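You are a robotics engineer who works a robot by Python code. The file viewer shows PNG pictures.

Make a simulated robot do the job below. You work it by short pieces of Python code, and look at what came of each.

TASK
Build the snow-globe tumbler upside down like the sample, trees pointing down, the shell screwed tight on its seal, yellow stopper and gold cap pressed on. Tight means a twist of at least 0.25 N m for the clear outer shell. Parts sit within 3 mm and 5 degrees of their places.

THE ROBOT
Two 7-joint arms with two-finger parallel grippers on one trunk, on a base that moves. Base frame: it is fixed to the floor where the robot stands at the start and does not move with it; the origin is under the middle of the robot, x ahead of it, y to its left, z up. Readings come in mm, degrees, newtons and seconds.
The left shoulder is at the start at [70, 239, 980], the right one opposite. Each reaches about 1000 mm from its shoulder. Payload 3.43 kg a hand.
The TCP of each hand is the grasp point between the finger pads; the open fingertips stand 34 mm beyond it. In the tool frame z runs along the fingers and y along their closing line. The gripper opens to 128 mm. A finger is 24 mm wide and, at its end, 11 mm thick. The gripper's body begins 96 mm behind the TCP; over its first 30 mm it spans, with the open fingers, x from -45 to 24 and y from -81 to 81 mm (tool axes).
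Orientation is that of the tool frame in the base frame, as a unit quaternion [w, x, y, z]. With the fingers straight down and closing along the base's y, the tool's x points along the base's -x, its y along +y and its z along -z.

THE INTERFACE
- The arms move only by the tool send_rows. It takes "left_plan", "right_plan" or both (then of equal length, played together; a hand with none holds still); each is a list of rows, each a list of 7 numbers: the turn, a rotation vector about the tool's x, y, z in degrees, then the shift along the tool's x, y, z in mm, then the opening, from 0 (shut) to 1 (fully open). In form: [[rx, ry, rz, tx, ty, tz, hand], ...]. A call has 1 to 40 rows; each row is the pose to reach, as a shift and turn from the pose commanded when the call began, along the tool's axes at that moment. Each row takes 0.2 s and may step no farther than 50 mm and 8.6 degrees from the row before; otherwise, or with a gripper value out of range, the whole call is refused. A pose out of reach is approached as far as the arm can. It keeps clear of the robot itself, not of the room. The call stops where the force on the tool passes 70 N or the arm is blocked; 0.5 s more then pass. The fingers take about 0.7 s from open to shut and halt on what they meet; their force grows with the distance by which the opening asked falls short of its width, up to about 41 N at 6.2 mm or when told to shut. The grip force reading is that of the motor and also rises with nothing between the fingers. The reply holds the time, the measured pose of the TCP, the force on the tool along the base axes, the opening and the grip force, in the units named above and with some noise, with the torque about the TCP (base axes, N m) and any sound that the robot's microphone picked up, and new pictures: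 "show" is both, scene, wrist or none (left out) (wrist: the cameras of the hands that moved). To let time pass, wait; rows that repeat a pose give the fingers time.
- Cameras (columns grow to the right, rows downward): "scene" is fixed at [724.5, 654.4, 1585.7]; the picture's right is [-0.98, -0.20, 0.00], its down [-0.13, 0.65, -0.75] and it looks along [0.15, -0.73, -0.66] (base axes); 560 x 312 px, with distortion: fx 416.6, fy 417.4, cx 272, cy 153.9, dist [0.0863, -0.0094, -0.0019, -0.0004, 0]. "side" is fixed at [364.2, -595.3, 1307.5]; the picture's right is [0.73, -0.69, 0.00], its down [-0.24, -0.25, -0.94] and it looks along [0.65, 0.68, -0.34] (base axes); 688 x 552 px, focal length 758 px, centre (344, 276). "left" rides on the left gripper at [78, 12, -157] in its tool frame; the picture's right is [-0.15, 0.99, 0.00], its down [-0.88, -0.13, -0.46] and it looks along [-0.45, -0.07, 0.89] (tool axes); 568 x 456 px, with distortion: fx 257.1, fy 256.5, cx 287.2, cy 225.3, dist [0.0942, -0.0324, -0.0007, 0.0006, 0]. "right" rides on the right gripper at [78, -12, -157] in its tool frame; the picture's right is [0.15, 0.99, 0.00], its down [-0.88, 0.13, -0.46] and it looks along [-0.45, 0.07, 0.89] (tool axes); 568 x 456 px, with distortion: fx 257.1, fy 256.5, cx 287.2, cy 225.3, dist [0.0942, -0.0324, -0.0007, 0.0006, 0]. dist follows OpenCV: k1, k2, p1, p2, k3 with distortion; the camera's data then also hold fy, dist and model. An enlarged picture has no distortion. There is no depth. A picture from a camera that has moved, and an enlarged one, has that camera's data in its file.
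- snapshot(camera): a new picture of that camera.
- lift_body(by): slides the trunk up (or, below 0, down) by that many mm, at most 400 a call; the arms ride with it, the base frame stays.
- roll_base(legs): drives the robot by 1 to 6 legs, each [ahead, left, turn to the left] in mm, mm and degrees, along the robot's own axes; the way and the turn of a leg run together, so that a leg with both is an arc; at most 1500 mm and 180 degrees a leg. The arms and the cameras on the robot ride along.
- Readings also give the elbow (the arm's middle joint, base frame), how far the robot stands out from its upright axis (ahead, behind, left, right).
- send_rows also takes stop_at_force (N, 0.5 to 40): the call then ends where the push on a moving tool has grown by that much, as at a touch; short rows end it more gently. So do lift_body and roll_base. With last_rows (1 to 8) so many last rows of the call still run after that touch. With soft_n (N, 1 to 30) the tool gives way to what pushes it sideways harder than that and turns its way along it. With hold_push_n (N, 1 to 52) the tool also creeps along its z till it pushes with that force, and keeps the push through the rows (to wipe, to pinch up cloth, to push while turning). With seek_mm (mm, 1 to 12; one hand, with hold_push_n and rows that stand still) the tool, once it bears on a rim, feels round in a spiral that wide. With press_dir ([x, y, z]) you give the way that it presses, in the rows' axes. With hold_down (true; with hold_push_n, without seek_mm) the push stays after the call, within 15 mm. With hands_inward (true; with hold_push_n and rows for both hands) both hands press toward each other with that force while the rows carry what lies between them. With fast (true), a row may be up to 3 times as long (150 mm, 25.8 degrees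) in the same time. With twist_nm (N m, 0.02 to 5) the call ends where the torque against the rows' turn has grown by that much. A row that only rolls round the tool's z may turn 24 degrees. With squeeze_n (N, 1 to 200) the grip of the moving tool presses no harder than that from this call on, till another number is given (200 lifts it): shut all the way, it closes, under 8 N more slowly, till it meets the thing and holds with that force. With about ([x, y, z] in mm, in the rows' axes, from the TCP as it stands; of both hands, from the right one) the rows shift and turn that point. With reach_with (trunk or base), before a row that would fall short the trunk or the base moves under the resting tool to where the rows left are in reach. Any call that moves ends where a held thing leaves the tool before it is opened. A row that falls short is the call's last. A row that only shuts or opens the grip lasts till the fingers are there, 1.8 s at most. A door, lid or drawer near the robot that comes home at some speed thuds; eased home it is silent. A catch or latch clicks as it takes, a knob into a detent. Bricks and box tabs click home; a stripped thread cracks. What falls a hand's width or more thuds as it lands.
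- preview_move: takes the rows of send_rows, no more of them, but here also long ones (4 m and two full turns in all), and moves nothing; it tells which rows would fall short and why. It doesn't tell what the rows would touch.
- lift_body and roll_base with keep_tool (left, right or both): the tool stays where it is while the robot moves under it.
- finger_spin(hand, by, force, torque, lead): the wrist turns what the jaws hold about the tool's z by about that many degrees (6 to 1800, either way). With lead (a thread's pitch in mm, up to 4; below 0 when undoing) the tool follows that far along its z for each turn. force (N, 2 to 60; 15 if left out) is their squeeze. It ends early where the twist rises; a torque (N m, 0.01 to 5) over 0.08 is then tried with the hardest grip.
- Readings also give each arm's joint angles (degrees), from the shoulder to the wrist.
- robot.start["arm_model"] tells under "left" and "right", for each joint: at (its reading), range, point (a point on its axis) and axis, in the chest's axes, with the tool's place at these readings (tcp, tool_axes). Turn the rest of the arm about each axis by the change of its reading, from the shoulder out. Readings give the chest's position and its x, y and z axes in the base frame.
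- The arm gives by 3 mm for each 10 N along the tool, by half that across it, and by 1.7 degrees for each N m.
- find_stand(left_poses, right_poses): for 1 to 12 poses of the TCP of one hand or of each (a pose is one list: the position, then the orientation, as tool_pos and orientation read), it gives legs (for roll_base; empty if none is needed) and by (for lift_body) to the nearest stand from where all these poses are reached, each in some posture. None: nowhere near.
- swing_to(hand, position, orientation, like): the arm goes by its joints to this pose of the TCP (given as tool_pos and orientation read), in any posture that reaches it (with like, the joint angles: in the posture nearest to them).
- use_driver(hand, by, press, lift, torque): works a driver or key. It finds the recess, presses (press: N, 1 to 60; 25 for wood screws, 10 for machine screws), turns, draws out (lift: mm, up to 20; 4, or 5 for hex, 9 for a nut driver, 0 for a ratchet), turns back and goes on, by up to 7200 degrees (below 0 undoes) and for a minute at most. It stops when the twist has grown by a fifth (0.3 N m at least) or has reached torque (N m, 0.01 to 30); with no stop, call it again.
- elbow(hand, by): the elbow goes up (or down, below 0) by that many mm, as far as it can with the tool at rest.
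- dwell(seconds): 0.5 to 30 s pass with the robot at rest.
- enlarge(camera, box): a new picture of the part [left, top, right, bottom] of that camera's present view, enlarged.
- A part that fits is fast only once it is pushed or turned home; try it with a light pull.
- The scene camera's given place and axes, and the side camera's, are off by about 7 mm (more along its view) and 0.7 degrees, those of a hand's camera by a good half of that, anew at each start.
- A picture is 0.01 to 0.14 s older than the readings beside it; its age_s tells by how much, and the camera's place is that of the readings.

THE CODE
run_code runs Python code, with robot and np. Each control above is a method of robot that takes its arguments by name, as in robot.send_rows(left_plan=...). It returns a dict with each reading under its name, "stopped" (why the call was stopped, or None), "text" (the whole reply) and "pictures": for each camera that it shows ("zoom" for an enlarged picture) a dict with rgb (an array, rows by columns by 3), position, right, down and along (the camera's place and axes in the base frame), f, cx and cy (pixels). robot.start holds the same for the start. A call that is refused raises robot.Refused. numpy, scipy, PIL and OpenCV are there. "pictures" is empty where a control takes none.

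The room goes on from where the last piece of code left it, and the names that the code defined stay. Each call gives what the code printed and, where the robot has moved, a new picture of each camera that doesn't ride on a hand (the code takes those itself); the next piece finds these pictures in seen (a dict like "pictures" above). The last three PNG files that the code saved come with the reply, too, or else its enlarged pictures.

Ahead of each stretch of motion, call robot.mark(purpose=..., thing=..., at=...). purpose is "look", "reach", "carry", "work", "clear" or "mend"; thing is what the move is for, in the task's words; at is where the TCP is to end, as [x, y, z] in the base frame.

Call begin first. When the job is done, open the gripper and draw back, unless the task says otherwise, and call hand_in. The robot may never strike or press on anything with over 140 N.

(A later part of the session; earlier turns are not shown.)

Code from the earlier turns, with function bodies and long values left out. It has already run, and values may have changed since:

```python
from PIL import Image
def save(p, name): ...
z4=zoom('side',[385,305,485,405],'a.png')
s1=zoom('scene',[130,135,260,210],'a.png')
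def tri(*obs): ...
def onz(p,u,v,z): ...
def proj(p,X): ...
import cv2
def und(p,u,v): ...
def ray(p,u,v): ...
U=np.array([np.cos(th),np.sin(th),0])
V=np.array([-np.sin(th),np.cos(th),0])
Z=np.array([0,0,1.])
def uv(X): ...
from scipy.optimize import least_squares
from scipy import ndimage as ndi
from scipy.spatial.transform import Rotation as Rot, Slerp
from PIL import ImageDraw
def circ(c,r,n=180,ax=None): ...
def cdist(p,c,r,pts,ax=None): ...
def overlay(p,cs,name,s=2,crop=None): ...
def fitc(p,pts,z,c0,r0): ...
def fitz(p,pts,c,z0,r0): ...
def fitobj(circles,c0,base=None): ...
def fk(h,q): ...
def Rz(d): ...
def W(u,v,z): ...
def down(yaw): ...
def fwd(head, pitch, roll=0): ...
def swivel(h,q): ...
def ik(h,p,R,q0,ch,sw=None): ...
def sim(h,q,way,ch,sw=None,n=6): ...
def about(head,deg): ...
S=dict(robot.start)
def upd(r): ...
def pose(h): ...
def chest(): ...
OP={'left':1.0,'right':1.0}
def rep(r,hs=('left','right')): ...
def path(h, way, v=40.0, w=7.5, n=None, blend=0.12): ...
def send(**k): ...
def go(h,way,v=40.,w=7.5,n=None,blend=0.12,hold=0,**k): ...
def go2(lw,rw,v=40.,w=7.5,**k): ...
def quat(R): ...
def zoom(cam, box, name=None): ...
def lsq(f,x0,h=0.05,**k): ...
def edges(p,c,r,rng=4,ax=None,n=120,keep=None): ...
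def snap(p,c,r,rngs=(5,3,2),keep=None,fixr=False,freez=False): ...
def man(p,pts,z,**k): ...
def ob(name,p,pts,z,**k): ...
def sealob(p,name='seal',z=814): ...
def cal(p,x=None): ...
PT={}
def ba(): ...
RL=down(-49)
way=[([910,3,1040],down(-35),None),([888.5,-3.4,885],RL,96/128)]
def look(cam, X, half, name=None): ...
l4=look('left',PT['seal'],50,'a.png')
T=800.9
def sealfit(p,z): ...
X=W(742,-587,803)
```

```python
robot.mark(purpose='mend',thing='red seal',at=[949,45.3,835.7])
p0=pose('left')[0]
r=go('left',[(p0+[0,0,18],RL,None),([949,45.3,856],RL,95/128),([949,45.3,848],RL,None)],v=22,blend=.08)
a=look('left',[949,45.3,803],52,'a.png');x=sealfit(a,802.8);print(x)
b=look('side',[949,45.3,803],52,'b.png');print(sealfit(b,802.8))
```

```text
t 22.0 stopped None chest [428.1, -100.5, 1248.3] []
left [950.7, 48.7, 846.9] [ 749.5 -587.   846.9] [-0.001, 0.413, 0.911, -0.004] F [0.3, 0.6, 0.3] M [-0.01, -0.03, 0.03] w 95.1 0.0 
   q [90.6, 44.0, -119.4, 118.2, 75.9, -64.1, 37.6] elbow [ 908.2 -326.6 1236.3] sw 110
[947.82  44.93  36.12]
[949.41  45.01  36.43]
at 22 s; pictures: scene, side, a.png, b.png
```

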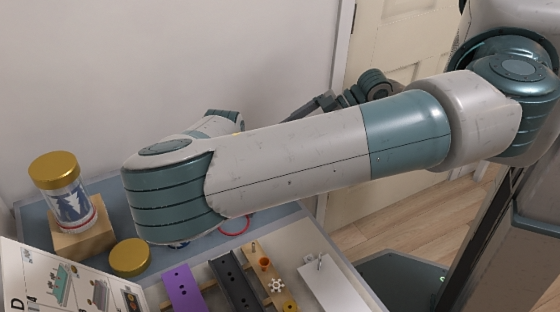

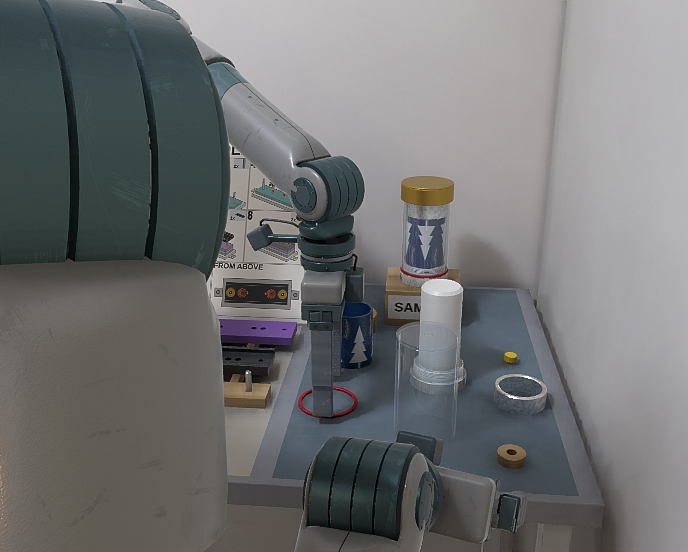

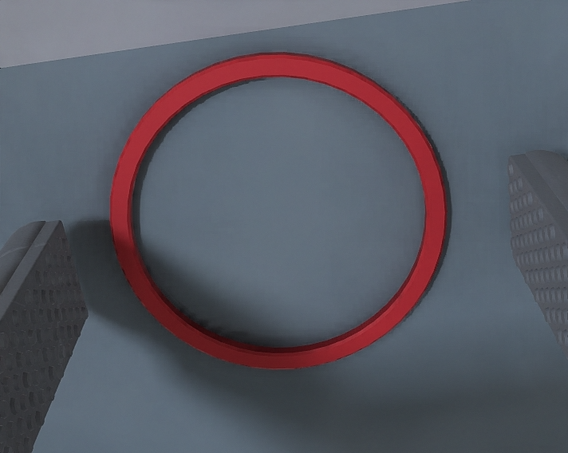

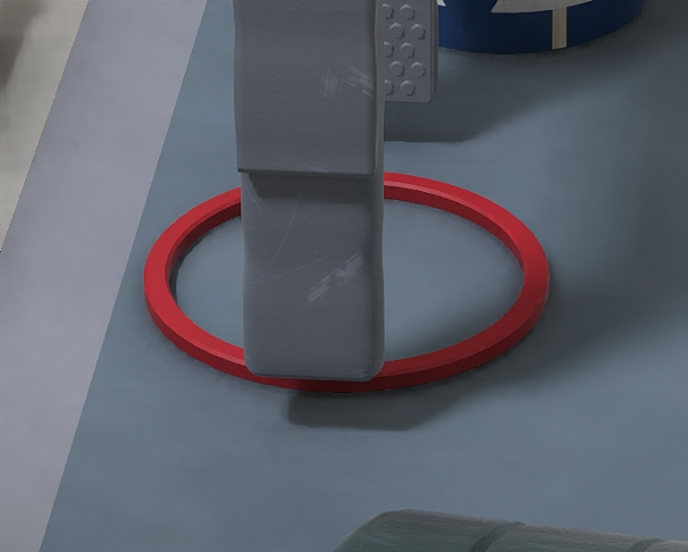

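```python
robot.mark(purpose='reach',thing='red seal',at=[948.3,45,835.6])
r=go('left',[([948.3,45,842],RL,None),([948.3,45,835.6],RL,90/128)],v=8)
a=look('left',[949,45.3,803],52,'a.png');x=sealfit(a,802.8);print(x)
if np.linalg.norm(x[:2]-pose('left')[0][:2])<3 and abs(S['left_force'][2])<4:
    r=send(left_plan=[[0,0,0,0,0,0,0]],squeeze_n=10)
    a=look('left',[949,45.3,803],52,'a.png');print(sealfit(a,802.8))
    b=look('side',[949,45.3,803],52,'b.png');print(sealfit(b,802.8))
```

```text
t 23.4 stopped None chest [428.0, -100.5, 1248.3] []
left [947.2, 41.2, 836.5] [ 741.9 -590.3  836.5] [0.0, 0.416, 0.909, 0.003] F [0.5, -0.5, 0.0] M [-0.02, -0.01, 0.0] w 89.0 0.1 
   q [89.3, 42.6, -119.7, 117.9, 74.0, -64.2, 38.9] elbow [ 902.8 -338.9 1227.7] sw 110
[948.42  45.69  36.04]
at 23 s; pictures: scene, side, a.png
```

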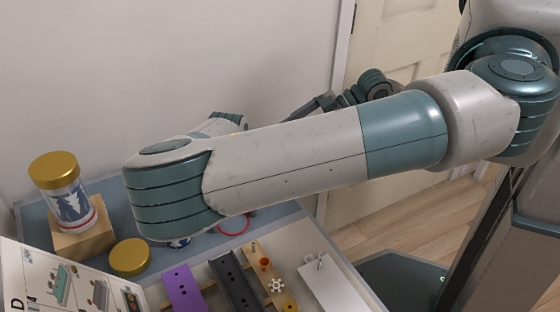

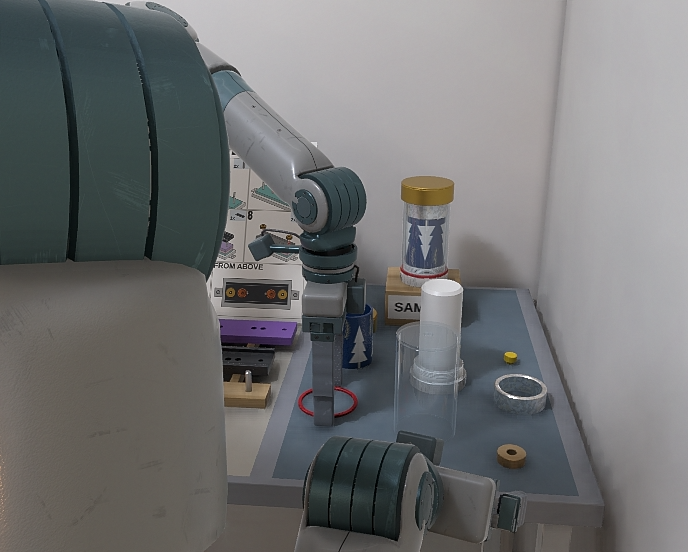

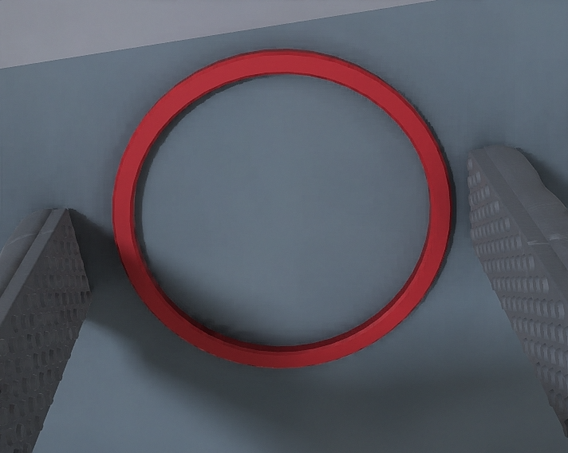

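```python
CMD={'left':(np.array([947.4,41.7,835.8]),pose('left')[1]),'right':pose('right')}
def path(h,way,v=40.,w=7.5,n=None,blend=0.12):
    p0,R0=CMD[h];P=[p0];Rs=[R0];O=[OP[h]]
    for p,R,o in way:
        P.append(np.array(p,float));Rs.append(Rs[-1] if R is None else R);O.append(O[-1] if o is None else o)
    d=[max(np.linalg.norm(P[i+1]-P[i])/v,np.degrees(Rot.from_matrix(Rs[i+1]@Rs[i].T).magnitude())/w,1e-3) for i in range(len(way))]
    s=np.concatenate([[0],np.cumsum(d)]);L=s[-1];P=np.array(P);sl=Slerp(s,Rot.from_matrix(Rs))
    N=n or int(np.ceil(L))+(2 if L>1.5 else 1)
    vel=np.minimum(1,np.minimum(np.arange(1,N+1),np.arange(N,0,-1))/3.);ts=np.cumsum(vel)/vel.sum()*L
    rows=[]
    for t in ts:
        t=min(t,L);b=min(blend*L,1.5,t,L-t);tt=np.linspace(t-b,t+b,9)
        p=np.array([np.interp(tt,s,P[:,k]).mean() for k in range(3)])
        rv=Rot.from_matrix(R0.T@sl(t).as_matrix()).as_rotvec(degrees=True)
        rows.append([*map(float,rv),*map(float,R0.T@(p-p0)),float(np.interp(t,s,O))])
    return rows
def send(**k):
    r=robot.send_rows(**k);hs=[h for h in('left','right') if h+'_plan' in k];rep(r,hs)
    for h in hs:
        w=k[h+'_plan'][-1];OP[h]=w[6];p0,R0=CMD[h]
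        if r['stopped'] or any(a in k for a in('hold_push_n','soft_n')): CMD[h]=pose(h)
        else:
            CMD[h]=(p0+R0@np.array(w[3:6]),R0@Rot.from_rotvec(w[:3],degrees=True).as_matrix())
            print('   meas-cmd',pose(h)[0]-CMD[h][0],Rot.from_matrix(pose(h)[1]@CMD[h][1].T).as_rotvec(degrees=True))
    return r
rows=path('left',[([948.4,45.4,835.3],RL,86/128)],v=5);rows.append(rows[-1][:6]+[0])
r=send(left_plan=rows,squeeze_n=10)
a=look('left',[949,45.3,803],52,'a.png');print(sealfit(a,802.8))
b=look('side',[949,45.3,803],52,'b.png');print(sealfit(b,802.8))
```

```text
t 25.1 stopped None chest [428.0, -100.6, 1248.3] []
left [948.7, 46.0, 834.7] [ 746.2 -587.7  834.7] [0.0, 0.412, 0.911, -0.002] F [-0.3, -0.9, -0.3] M [0.01, 0.0, -0.01] w 75.5 7.4 
   q [89.1, 43.3, -119.5, 117.6, 74.3, -63.7, 38.3] elbow [ 906.5 -330.9 1229.7] sw 110
   meas-cmd [ 0.3  0.6 -0.6] [-0.21  0.1   0.33]
[949.41  43.48  36.09]
[950.5   45.72  36.27]
at 25 s; pictures: scene, side, a.png, b.png
```

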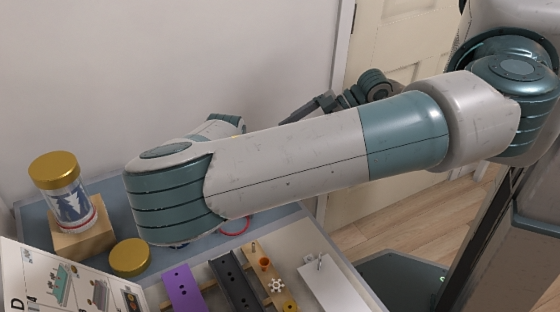

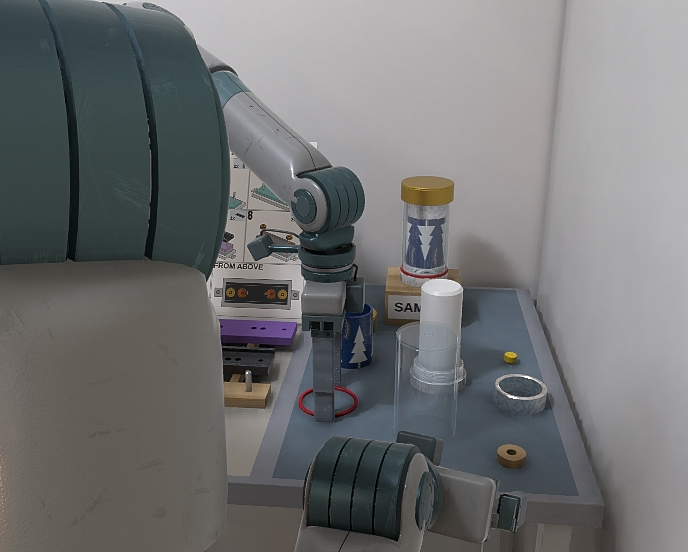

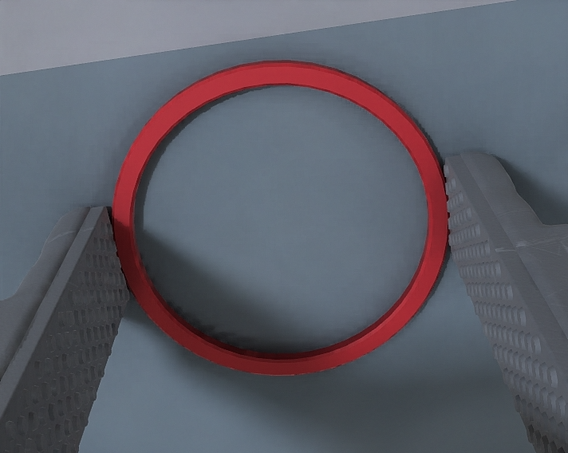

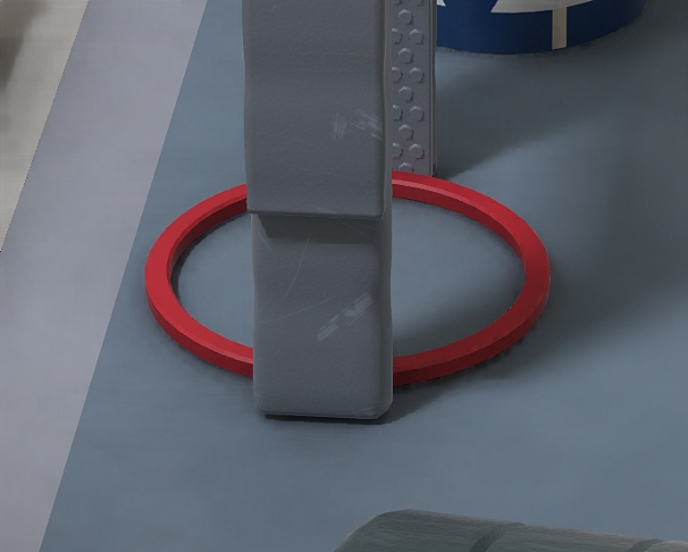

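```python
CUP=np.array([1096.4,-15.9,T])
robot.mark(purpose='carry',thing='red seal',at=[1096,-16,T+15+35])
p0=CMD['left'][0]
r=go('left',[(p0+[0,0,25],RL,None),(p0+[25,-10,150],RL,None),([1085,-11,1000],RL,None),([1095.4,-15.2,985],RL,None)],v=30,blend=.07,hold=1)
a=look('left',CUP+[0,0,135],55,'a.png');b=look('side',CUP+[0,0,140],55,'b.png');c=look('scene',CUP+[0,0,140],55,'c.png')
```

```text
t 28.0 stopped None chest [428.7, -101.9, 1248.5] []
left [1096.3, -14.6, 984.4] [ 817.8 -730.3  984.4] [-0.002, 0.412, 0.911, -0.001] F [0.3, 0.8, -0.7] M [0.02, 0.03, 0.01] w 75.5 7.2 
   q [100.3, 32.8, -110.5, 92.3, 98.4, -74.9, 17.0] elbow [ 879.1 -407.4 1305. ] sw 107
   meas-cmd [ 0.9  0.6 -0.6] [-0.01  0.26  0.33]
at 28 s; pictures: scene, side, a.png, b.png, c.png
```

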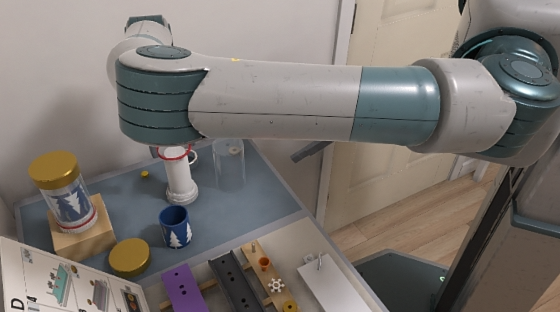

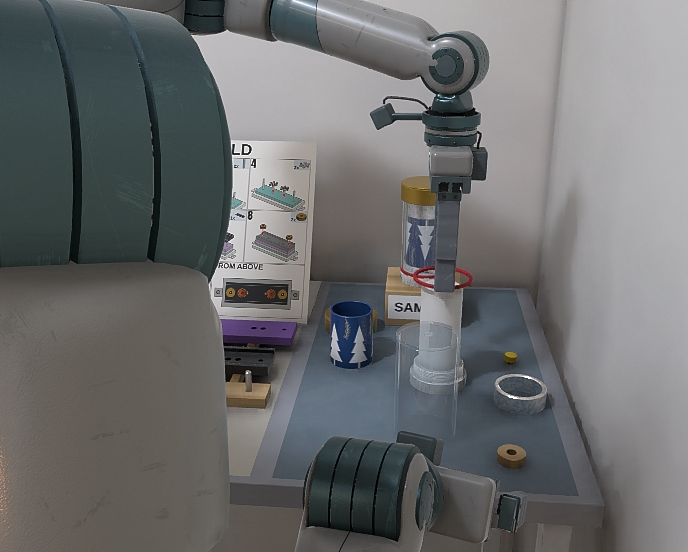

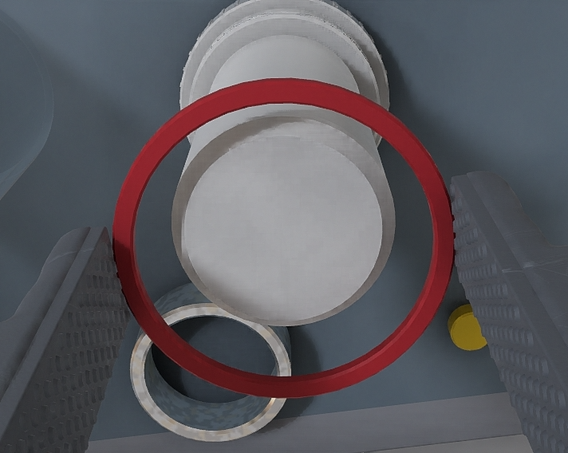

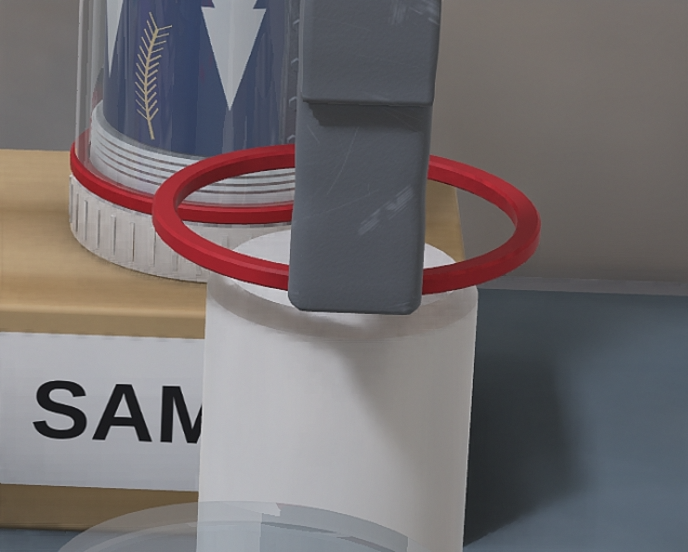

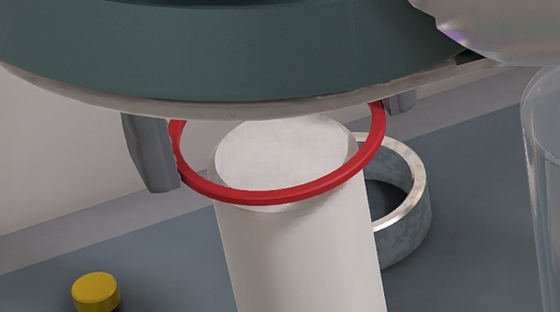

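```python
zs=pose('left')[0][2]-32
xs_=sealfit(a,zs);ct=man(cal(a),[(183,230),(383,225),(280,135),(285,320)],PT['cup2'][2]);print(xs_,ct,'side',sealfit(b,zs))
l6=a
d=ct[0][:2]-xs_[:2];print(d)
p0=CMD['left'][0]
r=go('left',[(p0+[d[0],d[1],-20],RL,None),([p0[0]+d[0],p0[1]+d[1],870],RL,None)],v=22,hold=1)
a=look('left',CUP+[0,0,32],50,'a.png');b=look('side',CUP+[0,0,30],50,'b.png');c=look('scene',CUP+[0,0,30],55,'c.png')
```

```text
[1096.37  -15.27   35.86] (array([1096.14,  -15.25,  942.17]), np.float64(23.20573211665505), np.float64(0.024592971012075165), 107) side [1099.05  -14.31   36.14]
[-0.23  0.02]
t 30.1 stopped None chest [428.2, -100.6, 1251.4] []
left [1094.7, -13.9, 869.7] [ 817.1 -728.7  869.7] [-0.001, 0.413, 0.911, -0.001] F [-0.3, 0.9, -0.1] M [0.03, 0.02, -0.01] w 75.5 6.9 
   q [90.6, 30.7, -114.2, 88.5, 91.2, -66.0, 17.6] elbow [ 876.3 -424.6 1244.6] sw 110
   meas-cmd [-0.47  1.28 -0.3 ] [-0.06  0.15  0.23]
at 30 s; pictures: scene, side, a.png, b.png, c.png
```

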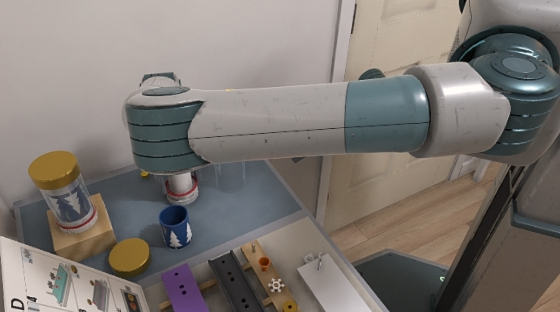

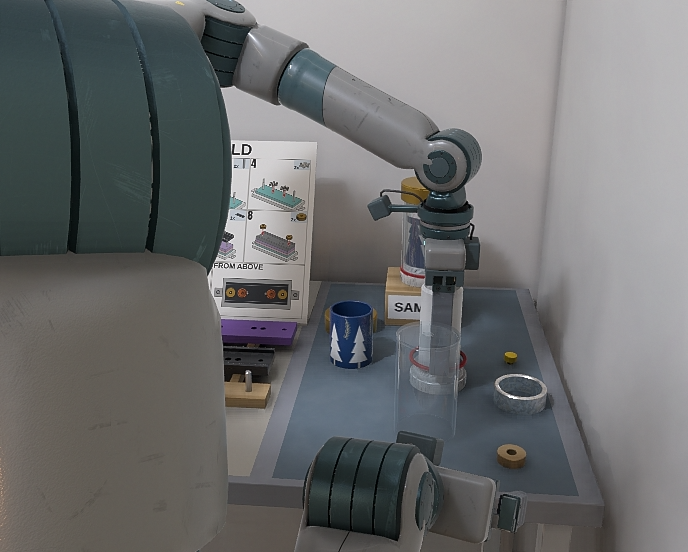

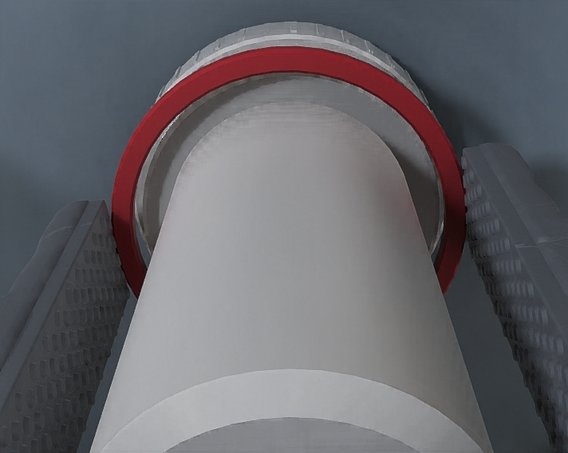

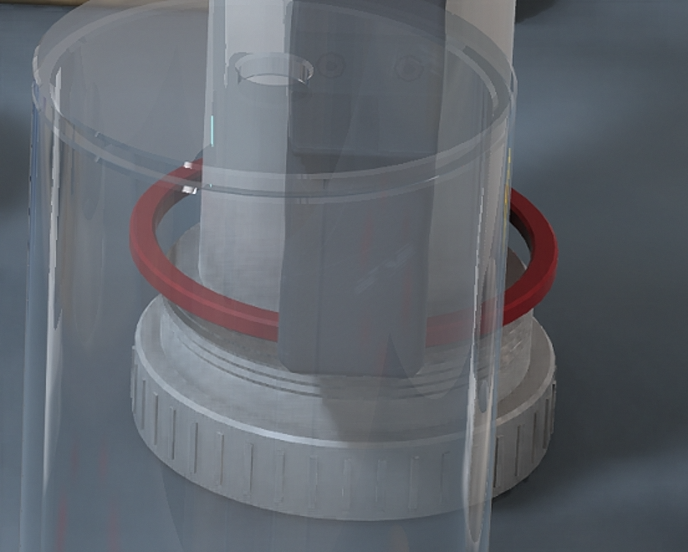

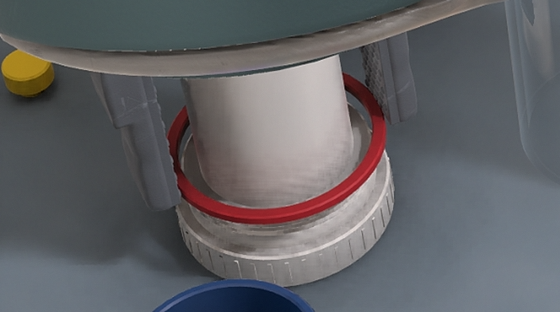

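```python
def rect(p,c,z0,z1,half=50,s=8,name=None):
    # resample onto the upright plane through c that faces the camera
    p=cal(p);c=np.array([c[0],c[1],0.]);d=c-p['position'];d[2]=0;d/=np.linalg.norm(d);e=np.cross(d,Z)
    xs=np.arange(-half,half,1/s)+.5/s;zs=np.arange(z1,z0,-1/s)-.5/s
    X=c+xs[None,:,None]*e+zs[:,None,None]*Z;q=proj(p,X.reshape(-1,3)).reshape(len(zs),len(xs),2).astype(np.float32)
    im=cv2.remap(p['rgb'],q[...,0]-.5,q[...,1]-.5,cv2.INTER_CUBIC)
    if name:
        I=Image.fromarray(im);D=ImageDraw.Draw(I)
        for x in range(-half//10*10,half+1,10): D.line([((x+half)*s,0),((x+half)*s,10)],fill=(0,255,0));D.text(((x+half)*s+2,10),str(x),fill=(0,255,0))
        for z in range(int(z0)//10*10,int(z1),10): D.line([(0,(z1-z)*s),(10,(z1-z)*s)],fill=(0,255,0));D.text((12,(z1-z)*s-5),str(z),fill=(0,255,0))
        I.save(name)
    return im,xs,zs,e
def sil(p,c,z,r,dz=1.,rng=2.,off=0):
    im,xs,zs,e=rect(p,c,z-dz,z+dz,half=int(r+abs(off)+8),s=20);v=ndi.gaussian_filter1d(im.astype(float).mean(0),2.5,axis=0);g=np.linalg.norm(np.gradient(v,axis=0),axis=1)*20;o=[]
    for sg in(-1,1):
        m=np.abs(xs-off-sg*r)<rng;o.append((xs[m][g[m].argmax()],g[m].max()))
    print(p['cam'],'z',round(z,1),'mid %.2f dia %.2f'%((o[0][0]+o[1][0])/2,o[1][0]-o[0][0]),'grad',round(o[0][1]),round(o[1][1]),'e',e[:2]);return (o[0][0]+o[1][0])/2,e
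sil(b,CUP,837.7,38.2);sil(b,CUP,T+10,38.2);sil(b,CUP,865,27,dz=5);sil(z4,CUP,865,27,dz=5);sil(z4,CUP,T+10,38.2);sil(z4,CUP,T+26,33.4)
sil(c,CUP,837.7,38.2);sil(c,CUP,T+10,38.2);sil(c,CUP,875,27,dz=4);sil(s1,CUP,875,27,dz=4);sil(s1,CUP,T+8,38.2)
sil(a,CUP,837.7,38.2);sil(a,CUP,890,27,dz=5)
print(sealfit(a,837.7),man(cal(a),[(110,440),(200,385),(300,369),(400,388),(470,432)],PT['cup'][2],keep=lambda q,X:q[1]<440))
rect(b,CUP,795,870,name='a.png');rect(c,CUP,780,890,name='b.png');
```

```text
side z 837.7 mid -1.18 dia 76.80 grad 84 119 e [ 0.62 -0.79]
side z 810.9 mid 0.05 dia 75.65 grad 103 220 e [ 0.62 -0.79]
side z 865 mid 0.62 dia 55.00 grad 151 74 e [ 0.62 -0.79]
side z 865 mid -0.00 dia 53.85 grad 213 83 e [ 0.62 -0.79]
side z 810.9 mid -0.30 dia 76.15 grad 102 191 e [ 0.62 -0.79]
side z 826.9 mid 0.07 dia 66.70 grad 462 399 e [ 0.62 -0.79]
scene z 837.7 mid 1.27 dia 75.00 grad 69 170 e [-0.87 -0.48]
scene z 810.9 mid -0.18 dia 76.00 grad 203 237 e [-0.87 -0.48]
scene z 875 mid -0.00 dia 53.85 grad 31 38 e [-0.87 -0.48]
scene z 875 mid -0.00 dia 54.05 grad 100 370 e [-0.87 -0.48]
scene z 808.9 mid -0.20 dia 75.55 grad 167 179 e [-0.87 -0.48]
left z 837.7 mid -1.13 dia 76.50 grad 57 106 e [-0.85 -0.53]
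left z 890 mid -0.93 dia 55.90 grad 11 532 e [-0.85 -0.53]
[1096.52  -13.82   35.98] (array([1096.64,  -13.58,  937.64]), np.float64(26.36990579395301), np.float64(0.04005121370072311), 33)
at 30 s; pictures: a.png, b.png
```

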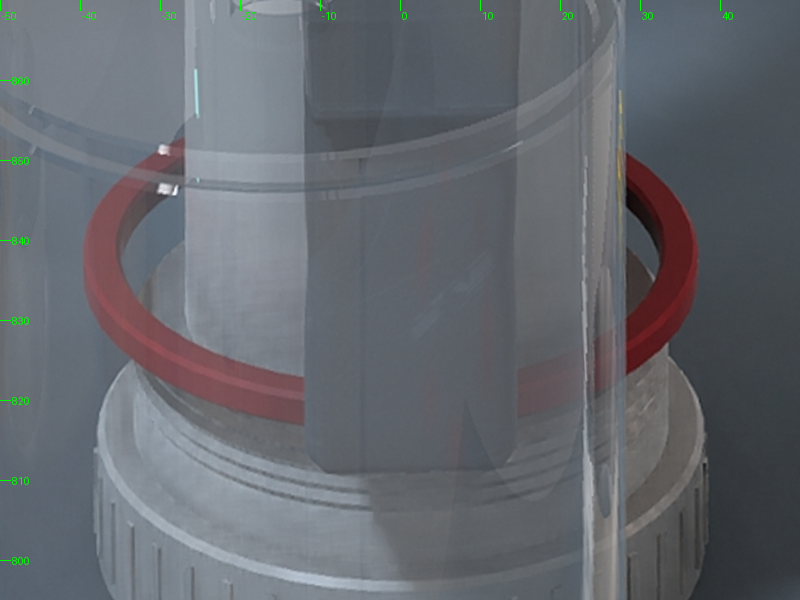

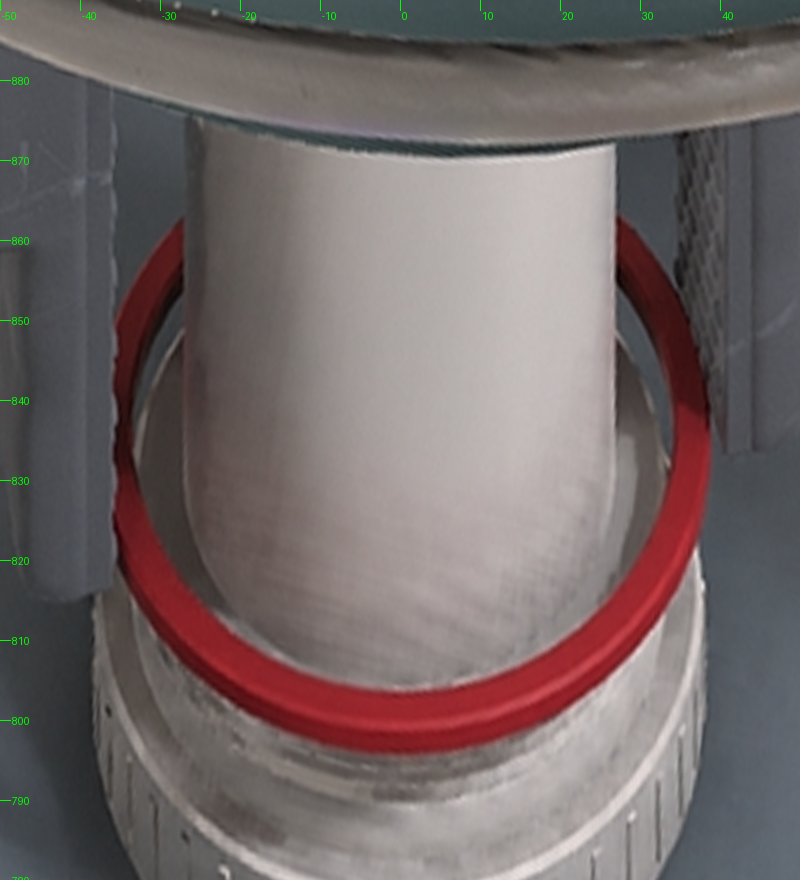

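```python
p0=CMD['left'][0]+[0.8,-0.83,0]
r=go('left',[(p0+[0,0,-2],RL,None),([p0[0],p0[1],850.5],RL,None)],v=3.5,blend=.02,stop_at_force=3)
print(r['text'])
a=look('left',CUP+[0,0,20],50,'a.png');b=look('side',CUP+[0,0,25],50,'b.png');c=look('scene',CUP+[0,0,20],55,'c.png')
```

```text
t 32.2 stopped None chest [428.2, -100.6, 1251.4] []
left [1096.9, -15.5, 850.1] [ 817.7 -731.3  850.1] [-0.001, 0.413, 0.911, -0.001] F [-1.2, 0.2, 0.8] M [0.04, -0.01, 0.04] w 75.5 7.3 
   q [88.8, 30.2, -114.3, 87.1, 90.1, -65.0, 17.3] elbow [ 876.9 -427.3 1229.5] sw 110
   meas-cmd [ 0.93  0.51 -0.4 ] [-0.06  0.15  0.23]
clock: 32.2
left_tool_pos: [1096.9, -15.5, 850.1]
left_orientation: [-0.001, 0.413, 0.911, -0.001]
left_force: [-1.2, 0.2, 0.8]
left_torque: [0.04, -0.01, 0.04]
left_grip_width: 75.5
left_finger_force: 7.3
left_joint angles: [88.8, 30.2, -114.3, 87.1, 90.1, -65.0, 17.3]
left_elbow: [942.2, 252.8, 1229.5]
right_tool_pos: [845.9, -223.6, 864.2]
right_orientation: [0.466, -0.183, 0.86, 0.1]
right_force: [0.5, -0.2, 0.4]
right_torque: [-0.01, 0.01, 0.0]
right_grip_width: 128.1
right_finger_force: 0.0
right_joint angles: [-9.3, 17.0, -30.2, 140.4, 5.8, -66.3, 5.8]
right_elbow: [401.5, -450.9, 837.3]
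left joints allow a turn about the tool's z of: [180.0, -150.0]
trunk travel left (down, up): [-730.0, 210.0]
robot x, y, heading: [422.5, -102.2, -8.8]
stands out: [711.0, 299.0, 515.0, 426.0]
chest position: [428.2, -100.6, 1251.4]
chest axes: [[0.9878, -0.1554, -0.003], [0.1554, 0.9879, -0.0003], [0.003, -0.0001, 1.0]]
at 32 s; pictures: scene, side, a.png, b.png, c.png
```

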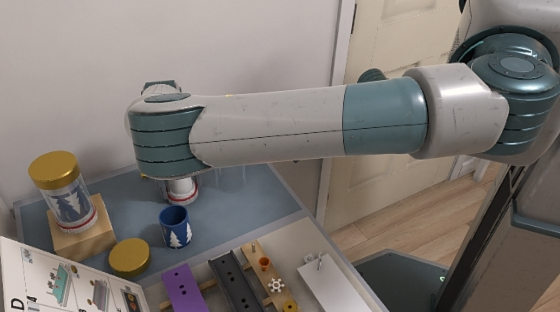

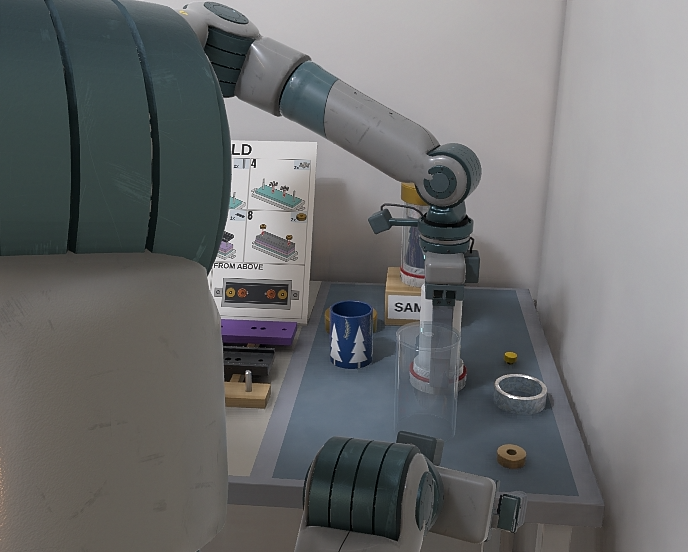

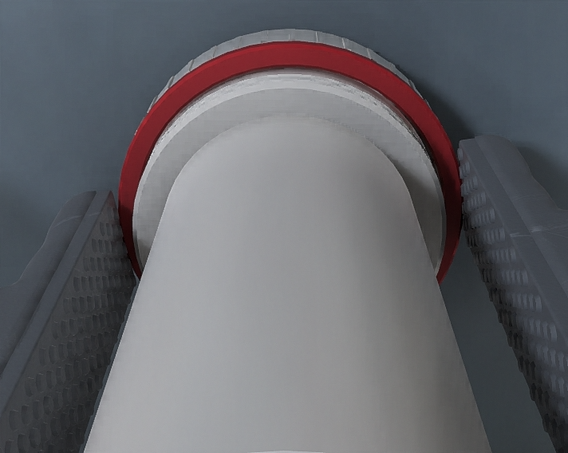

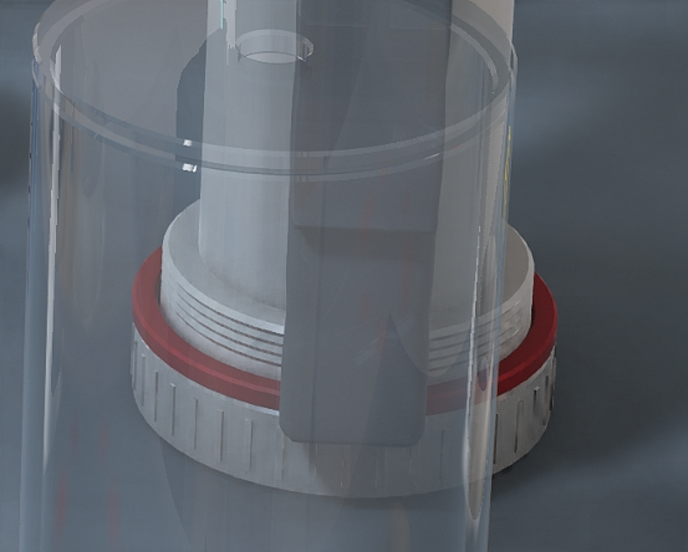

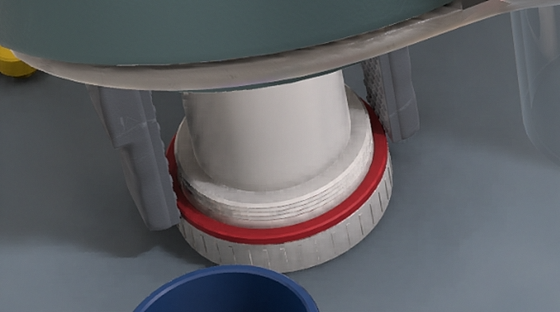

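```python
def boxpts(x,y,z,n=5):
    g=np.stack(np.meshgrid(np.linspace(*x,3),np.linspace(*y,n),np.linspace(*z,n)),-1).reshape(-1,3);return g
def handpts(h,w):
    s=1 if h=='left' else -1
    return np.vstack([boxpts((-12,12),(w/2,w/2+11),(0,34)),boxpts((-12,12),(-w/2-11,-w/2),(0,34)),boxpts((-12,12),(w/2,w/2+17),(-96,0)),boxpts((-12,12),(-w/2-17,-w/2),(-96,0)),boxpts((-24,24),(-81,81),(-126,-96),9),boxpts((-45,24),(-58,58),(-152,-105),7),boxpts((72,110),(12*s-25,12*s+25),(-192,-148)),circ([0,0,-160],40,12),circ([0,0,-195],40,12),circ([0,0,-236],55,12)])
OBJ={'cup':(CUP,28,T+141),'collar':(CUP,39,T+30),'shell':(PT['shell'],38,T+129),'sleeve':(PT['sleeve'],31,T+80),'cap':(PT['cap'],41,T+26),'ring':(PT['ring'],34,T+24),'sample':(W(1049,-712,0),42,T+225),'block':(W(1049,-712,0),75,T+65),'stopper':(PT['stopper'],9,T+14)}
def clear(h,p,R,w,q=None,ch=None):
    X=p+handpts(h,w)@R.T;rad=np.zeros(len(X))
    if q is not None:
        a,B,P,A=fk(h,q);P=P@ch[1].T+ch[0];t=np.linspace(0,1,8)[:,None]
        X=np.vstack([X,P[1]+(P[3]-P[1])*t,P[3]+(P[5]-P[3])*t]);rad=np.r_[rad,np.full(8,80),np.linspace(70,48,8)]
    o={}
    for k,(c,r,zt) in OBJ.items():
        dr=np.linalg.norm(X[:,:2]-c[:2],axis=1)-r;dz=X[:,2]-zt;o[k]=(np.where((dr<0)&(dz<0),np.maximum(dr,dz),np.hypot(np.maximum(dr,0),np.maximum(dz,0)))-rad).min()
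    u=X@U;v=X@V;o['table']=(np.hypot(np.maximum(562-u,0),np.maximum(X[:,2]-T,0))-rad).min();o['wall']=(v+915-rad).min()
    o['mold']=(np.sqrt(np.maximum(590-u,0)**2+np.maximum(-520-v,0)**2+np.maximum(X[:,2]-T-65,0)**2)-rad).min()
    return o
def check(h,rows,start=None,q=None,verbose=True):
    p0,R0=start or CMD[h];q=np.array(S[h+'_joint angles']) if q is None else q;ch=chest();m={};em=0
    for w in rows:
        p=p0+R0@np.array(w[3:6]);R=R0@Rot.from_rotvec(w[:3],degrees=True).as_matrix();q,e,el,wr=ik(h,p,R,q,ch);em=max(em,e)
        for k,v in clear(h,p,R,w[6]*128 if w[6]>0 else S[h+'_grip_width'],q,ch).items(): m[k]=min(m.get(k,999),v)
    print({k:round(v) for k,v in m.items() if v<90},'q',q.round(),'err',round(em,1),'sw',round(swivel(h,q)),'el',uv(el));return q
SL=PT['sleeve'].copy();Rg=fwd(24,33,180);pg=np.array([SL[0],SL[1],T+58])
rw=[(W(520,-700,960),Rg,None),(W(690,-600,1005),Rg,None),(pg-110*Rg[:,2],Rg,100/128),(pg-70*Rg[:,2],Rg,None)]
rows=path('right',rw);q=check('right',rows);print(robot.preview_move(right_plan=rows)['text'])
ph=W(790,-575,1060)
for k,extra in enumerate([[(pg,Rg,None)],[(pg,Rg,None),(pg+[0,0,90],Rg,62/128),(W(835,-590,1030),about(24,45)@Rg,None),(ph+[0,0,10],about(24,120)@Rg,None),(ph,about(24,180)@Rg,None)]]):
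    rows=path('right',rw+extra,v=60,w=12);q=check('right',rows);print(len(rows),robot.preview_move(right_plan=rows)['text'])
```

```text
{'cup': 44, 'collar': 52, 'shell': 22, 'sleeve': 25, 'table': 53, 'mold': 19} q [ 11. -23. -46.  97. -20. -65.  11.] err 16.3 sw -8 el [ 322.2 -513.   877.9]
right hand would fall short: row 2, 3, 4, 5, 7 (row 2: joint 4 at its end (1 is at the shoulder); short by 5.0 mm and 0.0 degrees; another posture of the arm reaches the last pose; with reach_with the robot looks for a place from which the rows are in reach)
{'cup': 38, 'collar': 33, 'shell': 24, 'sleeve': 19, 'cap': 33, 'table': 29, 'mold': 13} q [ 19. -23. -46.  82. -18. -57.  19.] err 15.2 sw -1 el [ 356.4 -553.3  895.7]
12 right hand would fall short: row 2, 3, 4, 5 (row 2: joint 4 at its end (1 is at the shoulder); short by 20.0 mm and 0.0 degrees; another posture of the arm reaches the last pose; with reach_with the robot looks for a place from which the rows are in reach)
{'cup': 38, 'collar': 50, 'shell': 17, 'sleeve': 12, 'cap': 70, 'table': 57, 'mold': 17} q [ -1. -23. -39.  93. 164. -16.  -5.] err 9.5 sw -22 el [ 270.  -454.8  865.1]
28 right hand would fall short: row 2, 3, 4, 19, 20, 21, 22, 23, 24, 25, 26, 27, 28 (row 2: joint 4 at its end (1 is at the shoulder); short by 24.0 mm and 0.0 degrees; another posture of the arm reaches the last pose; with reach_with the robot looks for a place from which the rows are in reach)
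at 32 s; pictures: scene, side
```

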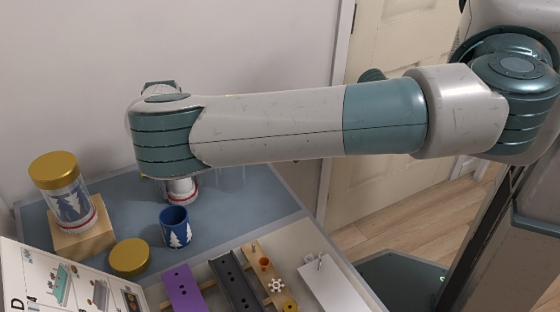

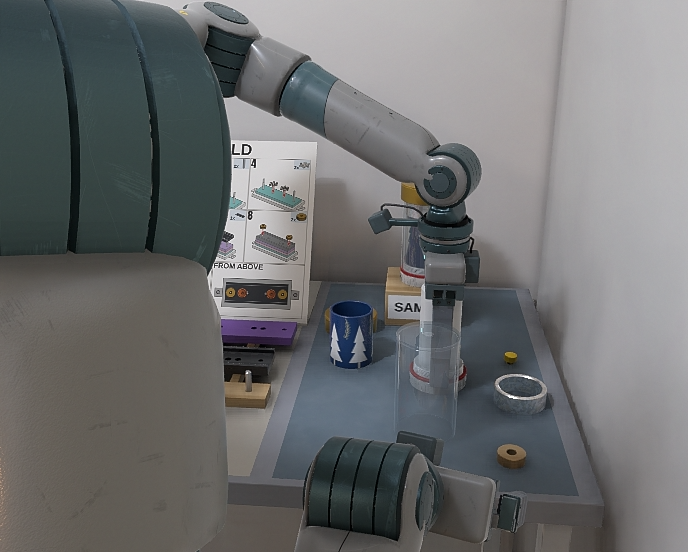

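```python
def mk(head,pitch=33):
    Rg=fwd(head,pitch,180)
    return Rg,[(W(560,-690,960),fwd(head,12,180),None),(W(700,-615,1000),fwd(head,14,180),None),(pg-100*Rg[:,2]+[0,0,10],Rg,100/128),(pg-70*Rg[:,2],Rg,None)]
for head in(28,34):
    Rg,rw=mk(head);rows=path('right',rw+[(pg,Rg,None)]);print('HEAD',head);check('right',rows);print(robot.preview_move(right_plan=rows)['text'])
    for sg in(1,-1):
      for h2,ph in((head,W(790,-575,1060)),(50,W(790,-575,1060)),(65,W(770,-560,1080))):
        f=lambda t:Rz((h2-head)*t)@about(head,180*t*sg)@Rg
        extra=[(pg,Rg,None),(pg+[0,0,100],Rg,62/128),(W(835,-590,1040),f(.2),None),(ph+[0,0,10],f(.6),None),(ph,f(1),None)]
        rows=path('right',rw+extra,v=55,w=10);print(sg,h2,len(rows),robot.preview_move(right_plan=rows)['text'][:230])
```

```text
HEAD 28
{'cup': 37, 'collar': 33, 'shell': 21, 'sleeve': 19, 'cap': 36, 'block': 86, 'table': 29, 'mold': 15} q [ 19. -23. -44.  82. -13. -55.  12.] err 0.0 sw -3 el [ 353.6 -551.4  893.9]
every row is in reach
1 28 32 right hand would fall short: row 21, 22, 23, 24, 25, 26, 27, 28, 29, 30, 31, 32 (row 21: the arm would meet the robot's body; short by 9.0 mm and 12.0 degrees; another posture of the arm reaches the last pose; with reach_with the 
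1 50 32 right hand would fall short: row 21, 22, 23, 24, 25, 26, 27, 28, 29, 30, 31, 32 (row 21: the arm would meet the robot's body; short by 5.0 mm and 7.0 degrees; the last pose is in reach with the trunk moved by 50.0 mm; with reach_w
1 65 32 right hand would fall short: row 27, 28, 29, 30, 31, 32 (row 27: the arm would meet the robot's body; short by 2.0 mm and 9.0 degrees; the last pose is in reach with the trunk moved by 50.0 mm; with reach_with the robot looks for 
-1 28 32 right hand would fall short: row 16, 17, 18, 19, 20, 21, 22, 23, 24, 25, 26, 27, 28, 29, 30, 31, 32 (row 16: the arm would meet the other arm; short by 9.0 mm and 5.0 degrees; another posture of the arm reaches the last pose; with
-1 50 32 right hand would fall short: row 16, 17, 18, 19, 20, 21, 22, 23, 24, 25, 26, 27, 28, 29, 30, 31, 32 (row 16: the arm would meet the other arm; short by 12.0 mm and 6.0 degrees; the last pose is in reach with the trunk moved by 50.
-1 65 32 right hand would fall short: row 16, 17, 18, 19, 20, 21, 22, 23, 24, 25, 26, 27, 28, 29, 30, 31, 32 (row 16: the arm would meet the other arm; short by 15.0 mm and 8.0 degrees; the last pose is in reach with the trunk moved by 50.
HEAD 34
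{'cup': 27, 'collar': 35, 'shell': 7, 'sleeve': 19, 'cap': 41, 'block': 80, 'table': 29, 'mold': 18} q [ 19. -22. -42.  83.  -5. -55.   3.] err 0.0 sw -3 el [ 351.2 -560.8  892.1]
every row is in reach
1 34 32 right hand would fall short: row 21, 22, 23, 24, 25, 26, 27, 28, 29, 30, 31, 32 (row 21: the arm would meet the robot's body; short by 7.0 mm and 8.0 degrees; another posture of the arm reaches the last pose; with reach_with the r
1 50 32 right hand would fall short: row 21, 22, 23, 24, 25, 26, 27, 28, 29, 30, 31, 32 (row 21: the arm would meet the robot's body; short by 3.0 mm and 4.0 degrees; the last pose is in reach with the trunk moved by 50.0 mm; with reach_w
1 65 32 right hand would fall short: row 27, 28, 29, 30, 31, 32 (row 27: the arm would meet the robot's body; short by 2.0 mm and 9.0 degrees; the last pose is in reach with the trunk moved by 50.0 mm; with reach_with the robot looks for 
-1 34 32 right hand would fall short: row 16, 17, 18, 19, 20, 21, 22, 23, 24, 25, 26, 27, 28, 29, 30, 31, 32 (row 16: the arm would meet the other arm; short by 13.0 mm and 6.0 degrees; another posture of the arm reaches the last pose; wit
-1 50 32 right hand would fall short: row 16, 17, 18, 19, 20, 21, 22, 23, 24, 25, 26, 27, 28, 29, 30, 31, 32 (row 16: the arm would meet the other arm; short by 14.0 mm and 7.0 degrees; the last pose is in reach with the trunk moved by 50.
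-1 65 32 right hand would fall short: row 16, 17, 18, 19, 20, 21, 22, 23, 24, 25, 26, 27, 28, 29, 30, 31, 32 (row 16: the arm would meet the other arm; short by 18.0 mm and 9.0 degrees; the last pose is in reach with the trunk moved by 50.
at 32 s; pictures: scene, side
```

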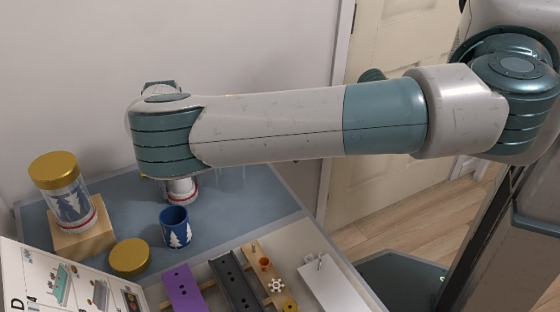

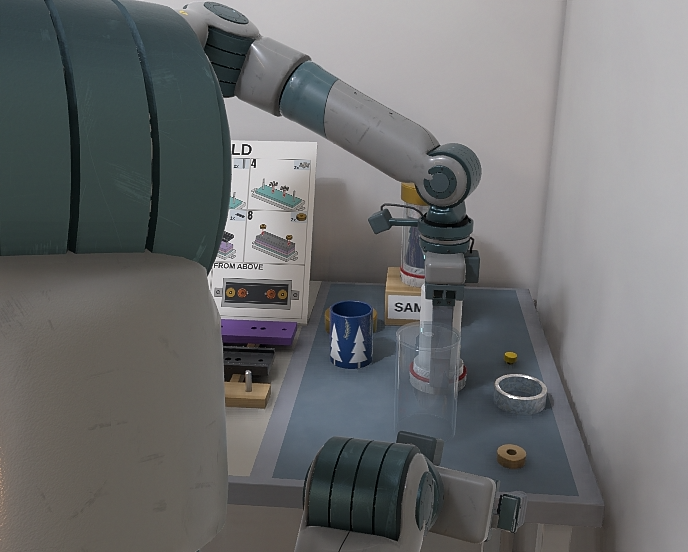

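```python
head=27;Rg,rw=mk(head)
p0=CMD['left'][0]
lw=[(p0+[0,0,3],RL,88/128),(p0+[0,0,170],RL,None),(W(817,-690,1235),RL,None)]
OP['left']=88/128
n=max(len(path('left',lw)),len(path('right',rw)))+2
lr=[[0,0,0,0,0,0,88/128]]+path('left',lw,n=n);rr=[[0,0,0,0,0,0,1.]]+path('right',rw,n=n)
check('right',rr);pv=robot.preview_move(left_plan=lr,right_plan=rr)['text'];print(pv)
if pv.startswith('every'):
    robot.mark(purpose='reach',thing='sleeve with the trees',at=list(pg))
    r=send(left_plan=lr,right_plan=rr)
    a=look('right',SL-[0,0,35],70,'a.png');b=look('scene',SL-[0,0,35],70,'b.png');c=look('left',(SL+CUP)/2,130,'c.png')
```

```text
{'cup': 42, 'collar': 50, 'shell': 23, 'sleeve': 25, 'table': 44, 'mold': 20} q [ 10. -23. -44.  98. -16. -65.   6.] err 0.0 sw -9 el [ 320.4 -512.   877. ]
every row is in reach
t 38.2 stopped None chest [429.1, -100.7, 1250.2] []
left [1070.2, 15.7, 1233.8] [ 818.  -690.3 1233.8] [-0.001, 0.413, 0.911, -0.001] F [-0.2, 0.3, -0.2] M [0.0, -0.01, 0.04] w 87.7 0.1 
   q [120.0, 35.8, -102.4, 90.5, 114.0, -95.5, 13.4] elbow [ 861.3 -356.9 1427.4] sw 101
right [1002.9, 85.0, 896.3] [ 812.7 -593.8  896.3] [0.462, -0.204, 0.856, 0.112] F [-0.6, 0.1, 0.2] M [0.0, 0.01, -0.04] w 99.6 0.0 
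   q [28.9, -9.9, -63.6, 99.2, -8.6, -71.8, 35.1] elbow [ 331.2 -659.9  889.9] sw 24
   meas-cmd [ 0.92  0.45 -1.2 ] [-0.06  0.15  0.23]
   meas-cmd [-1.78 -0.49 -0.72] [ 0.06  0.3  -0.09]
at 38 s; pictures: scene, side, a.png, b.png, c.png
```

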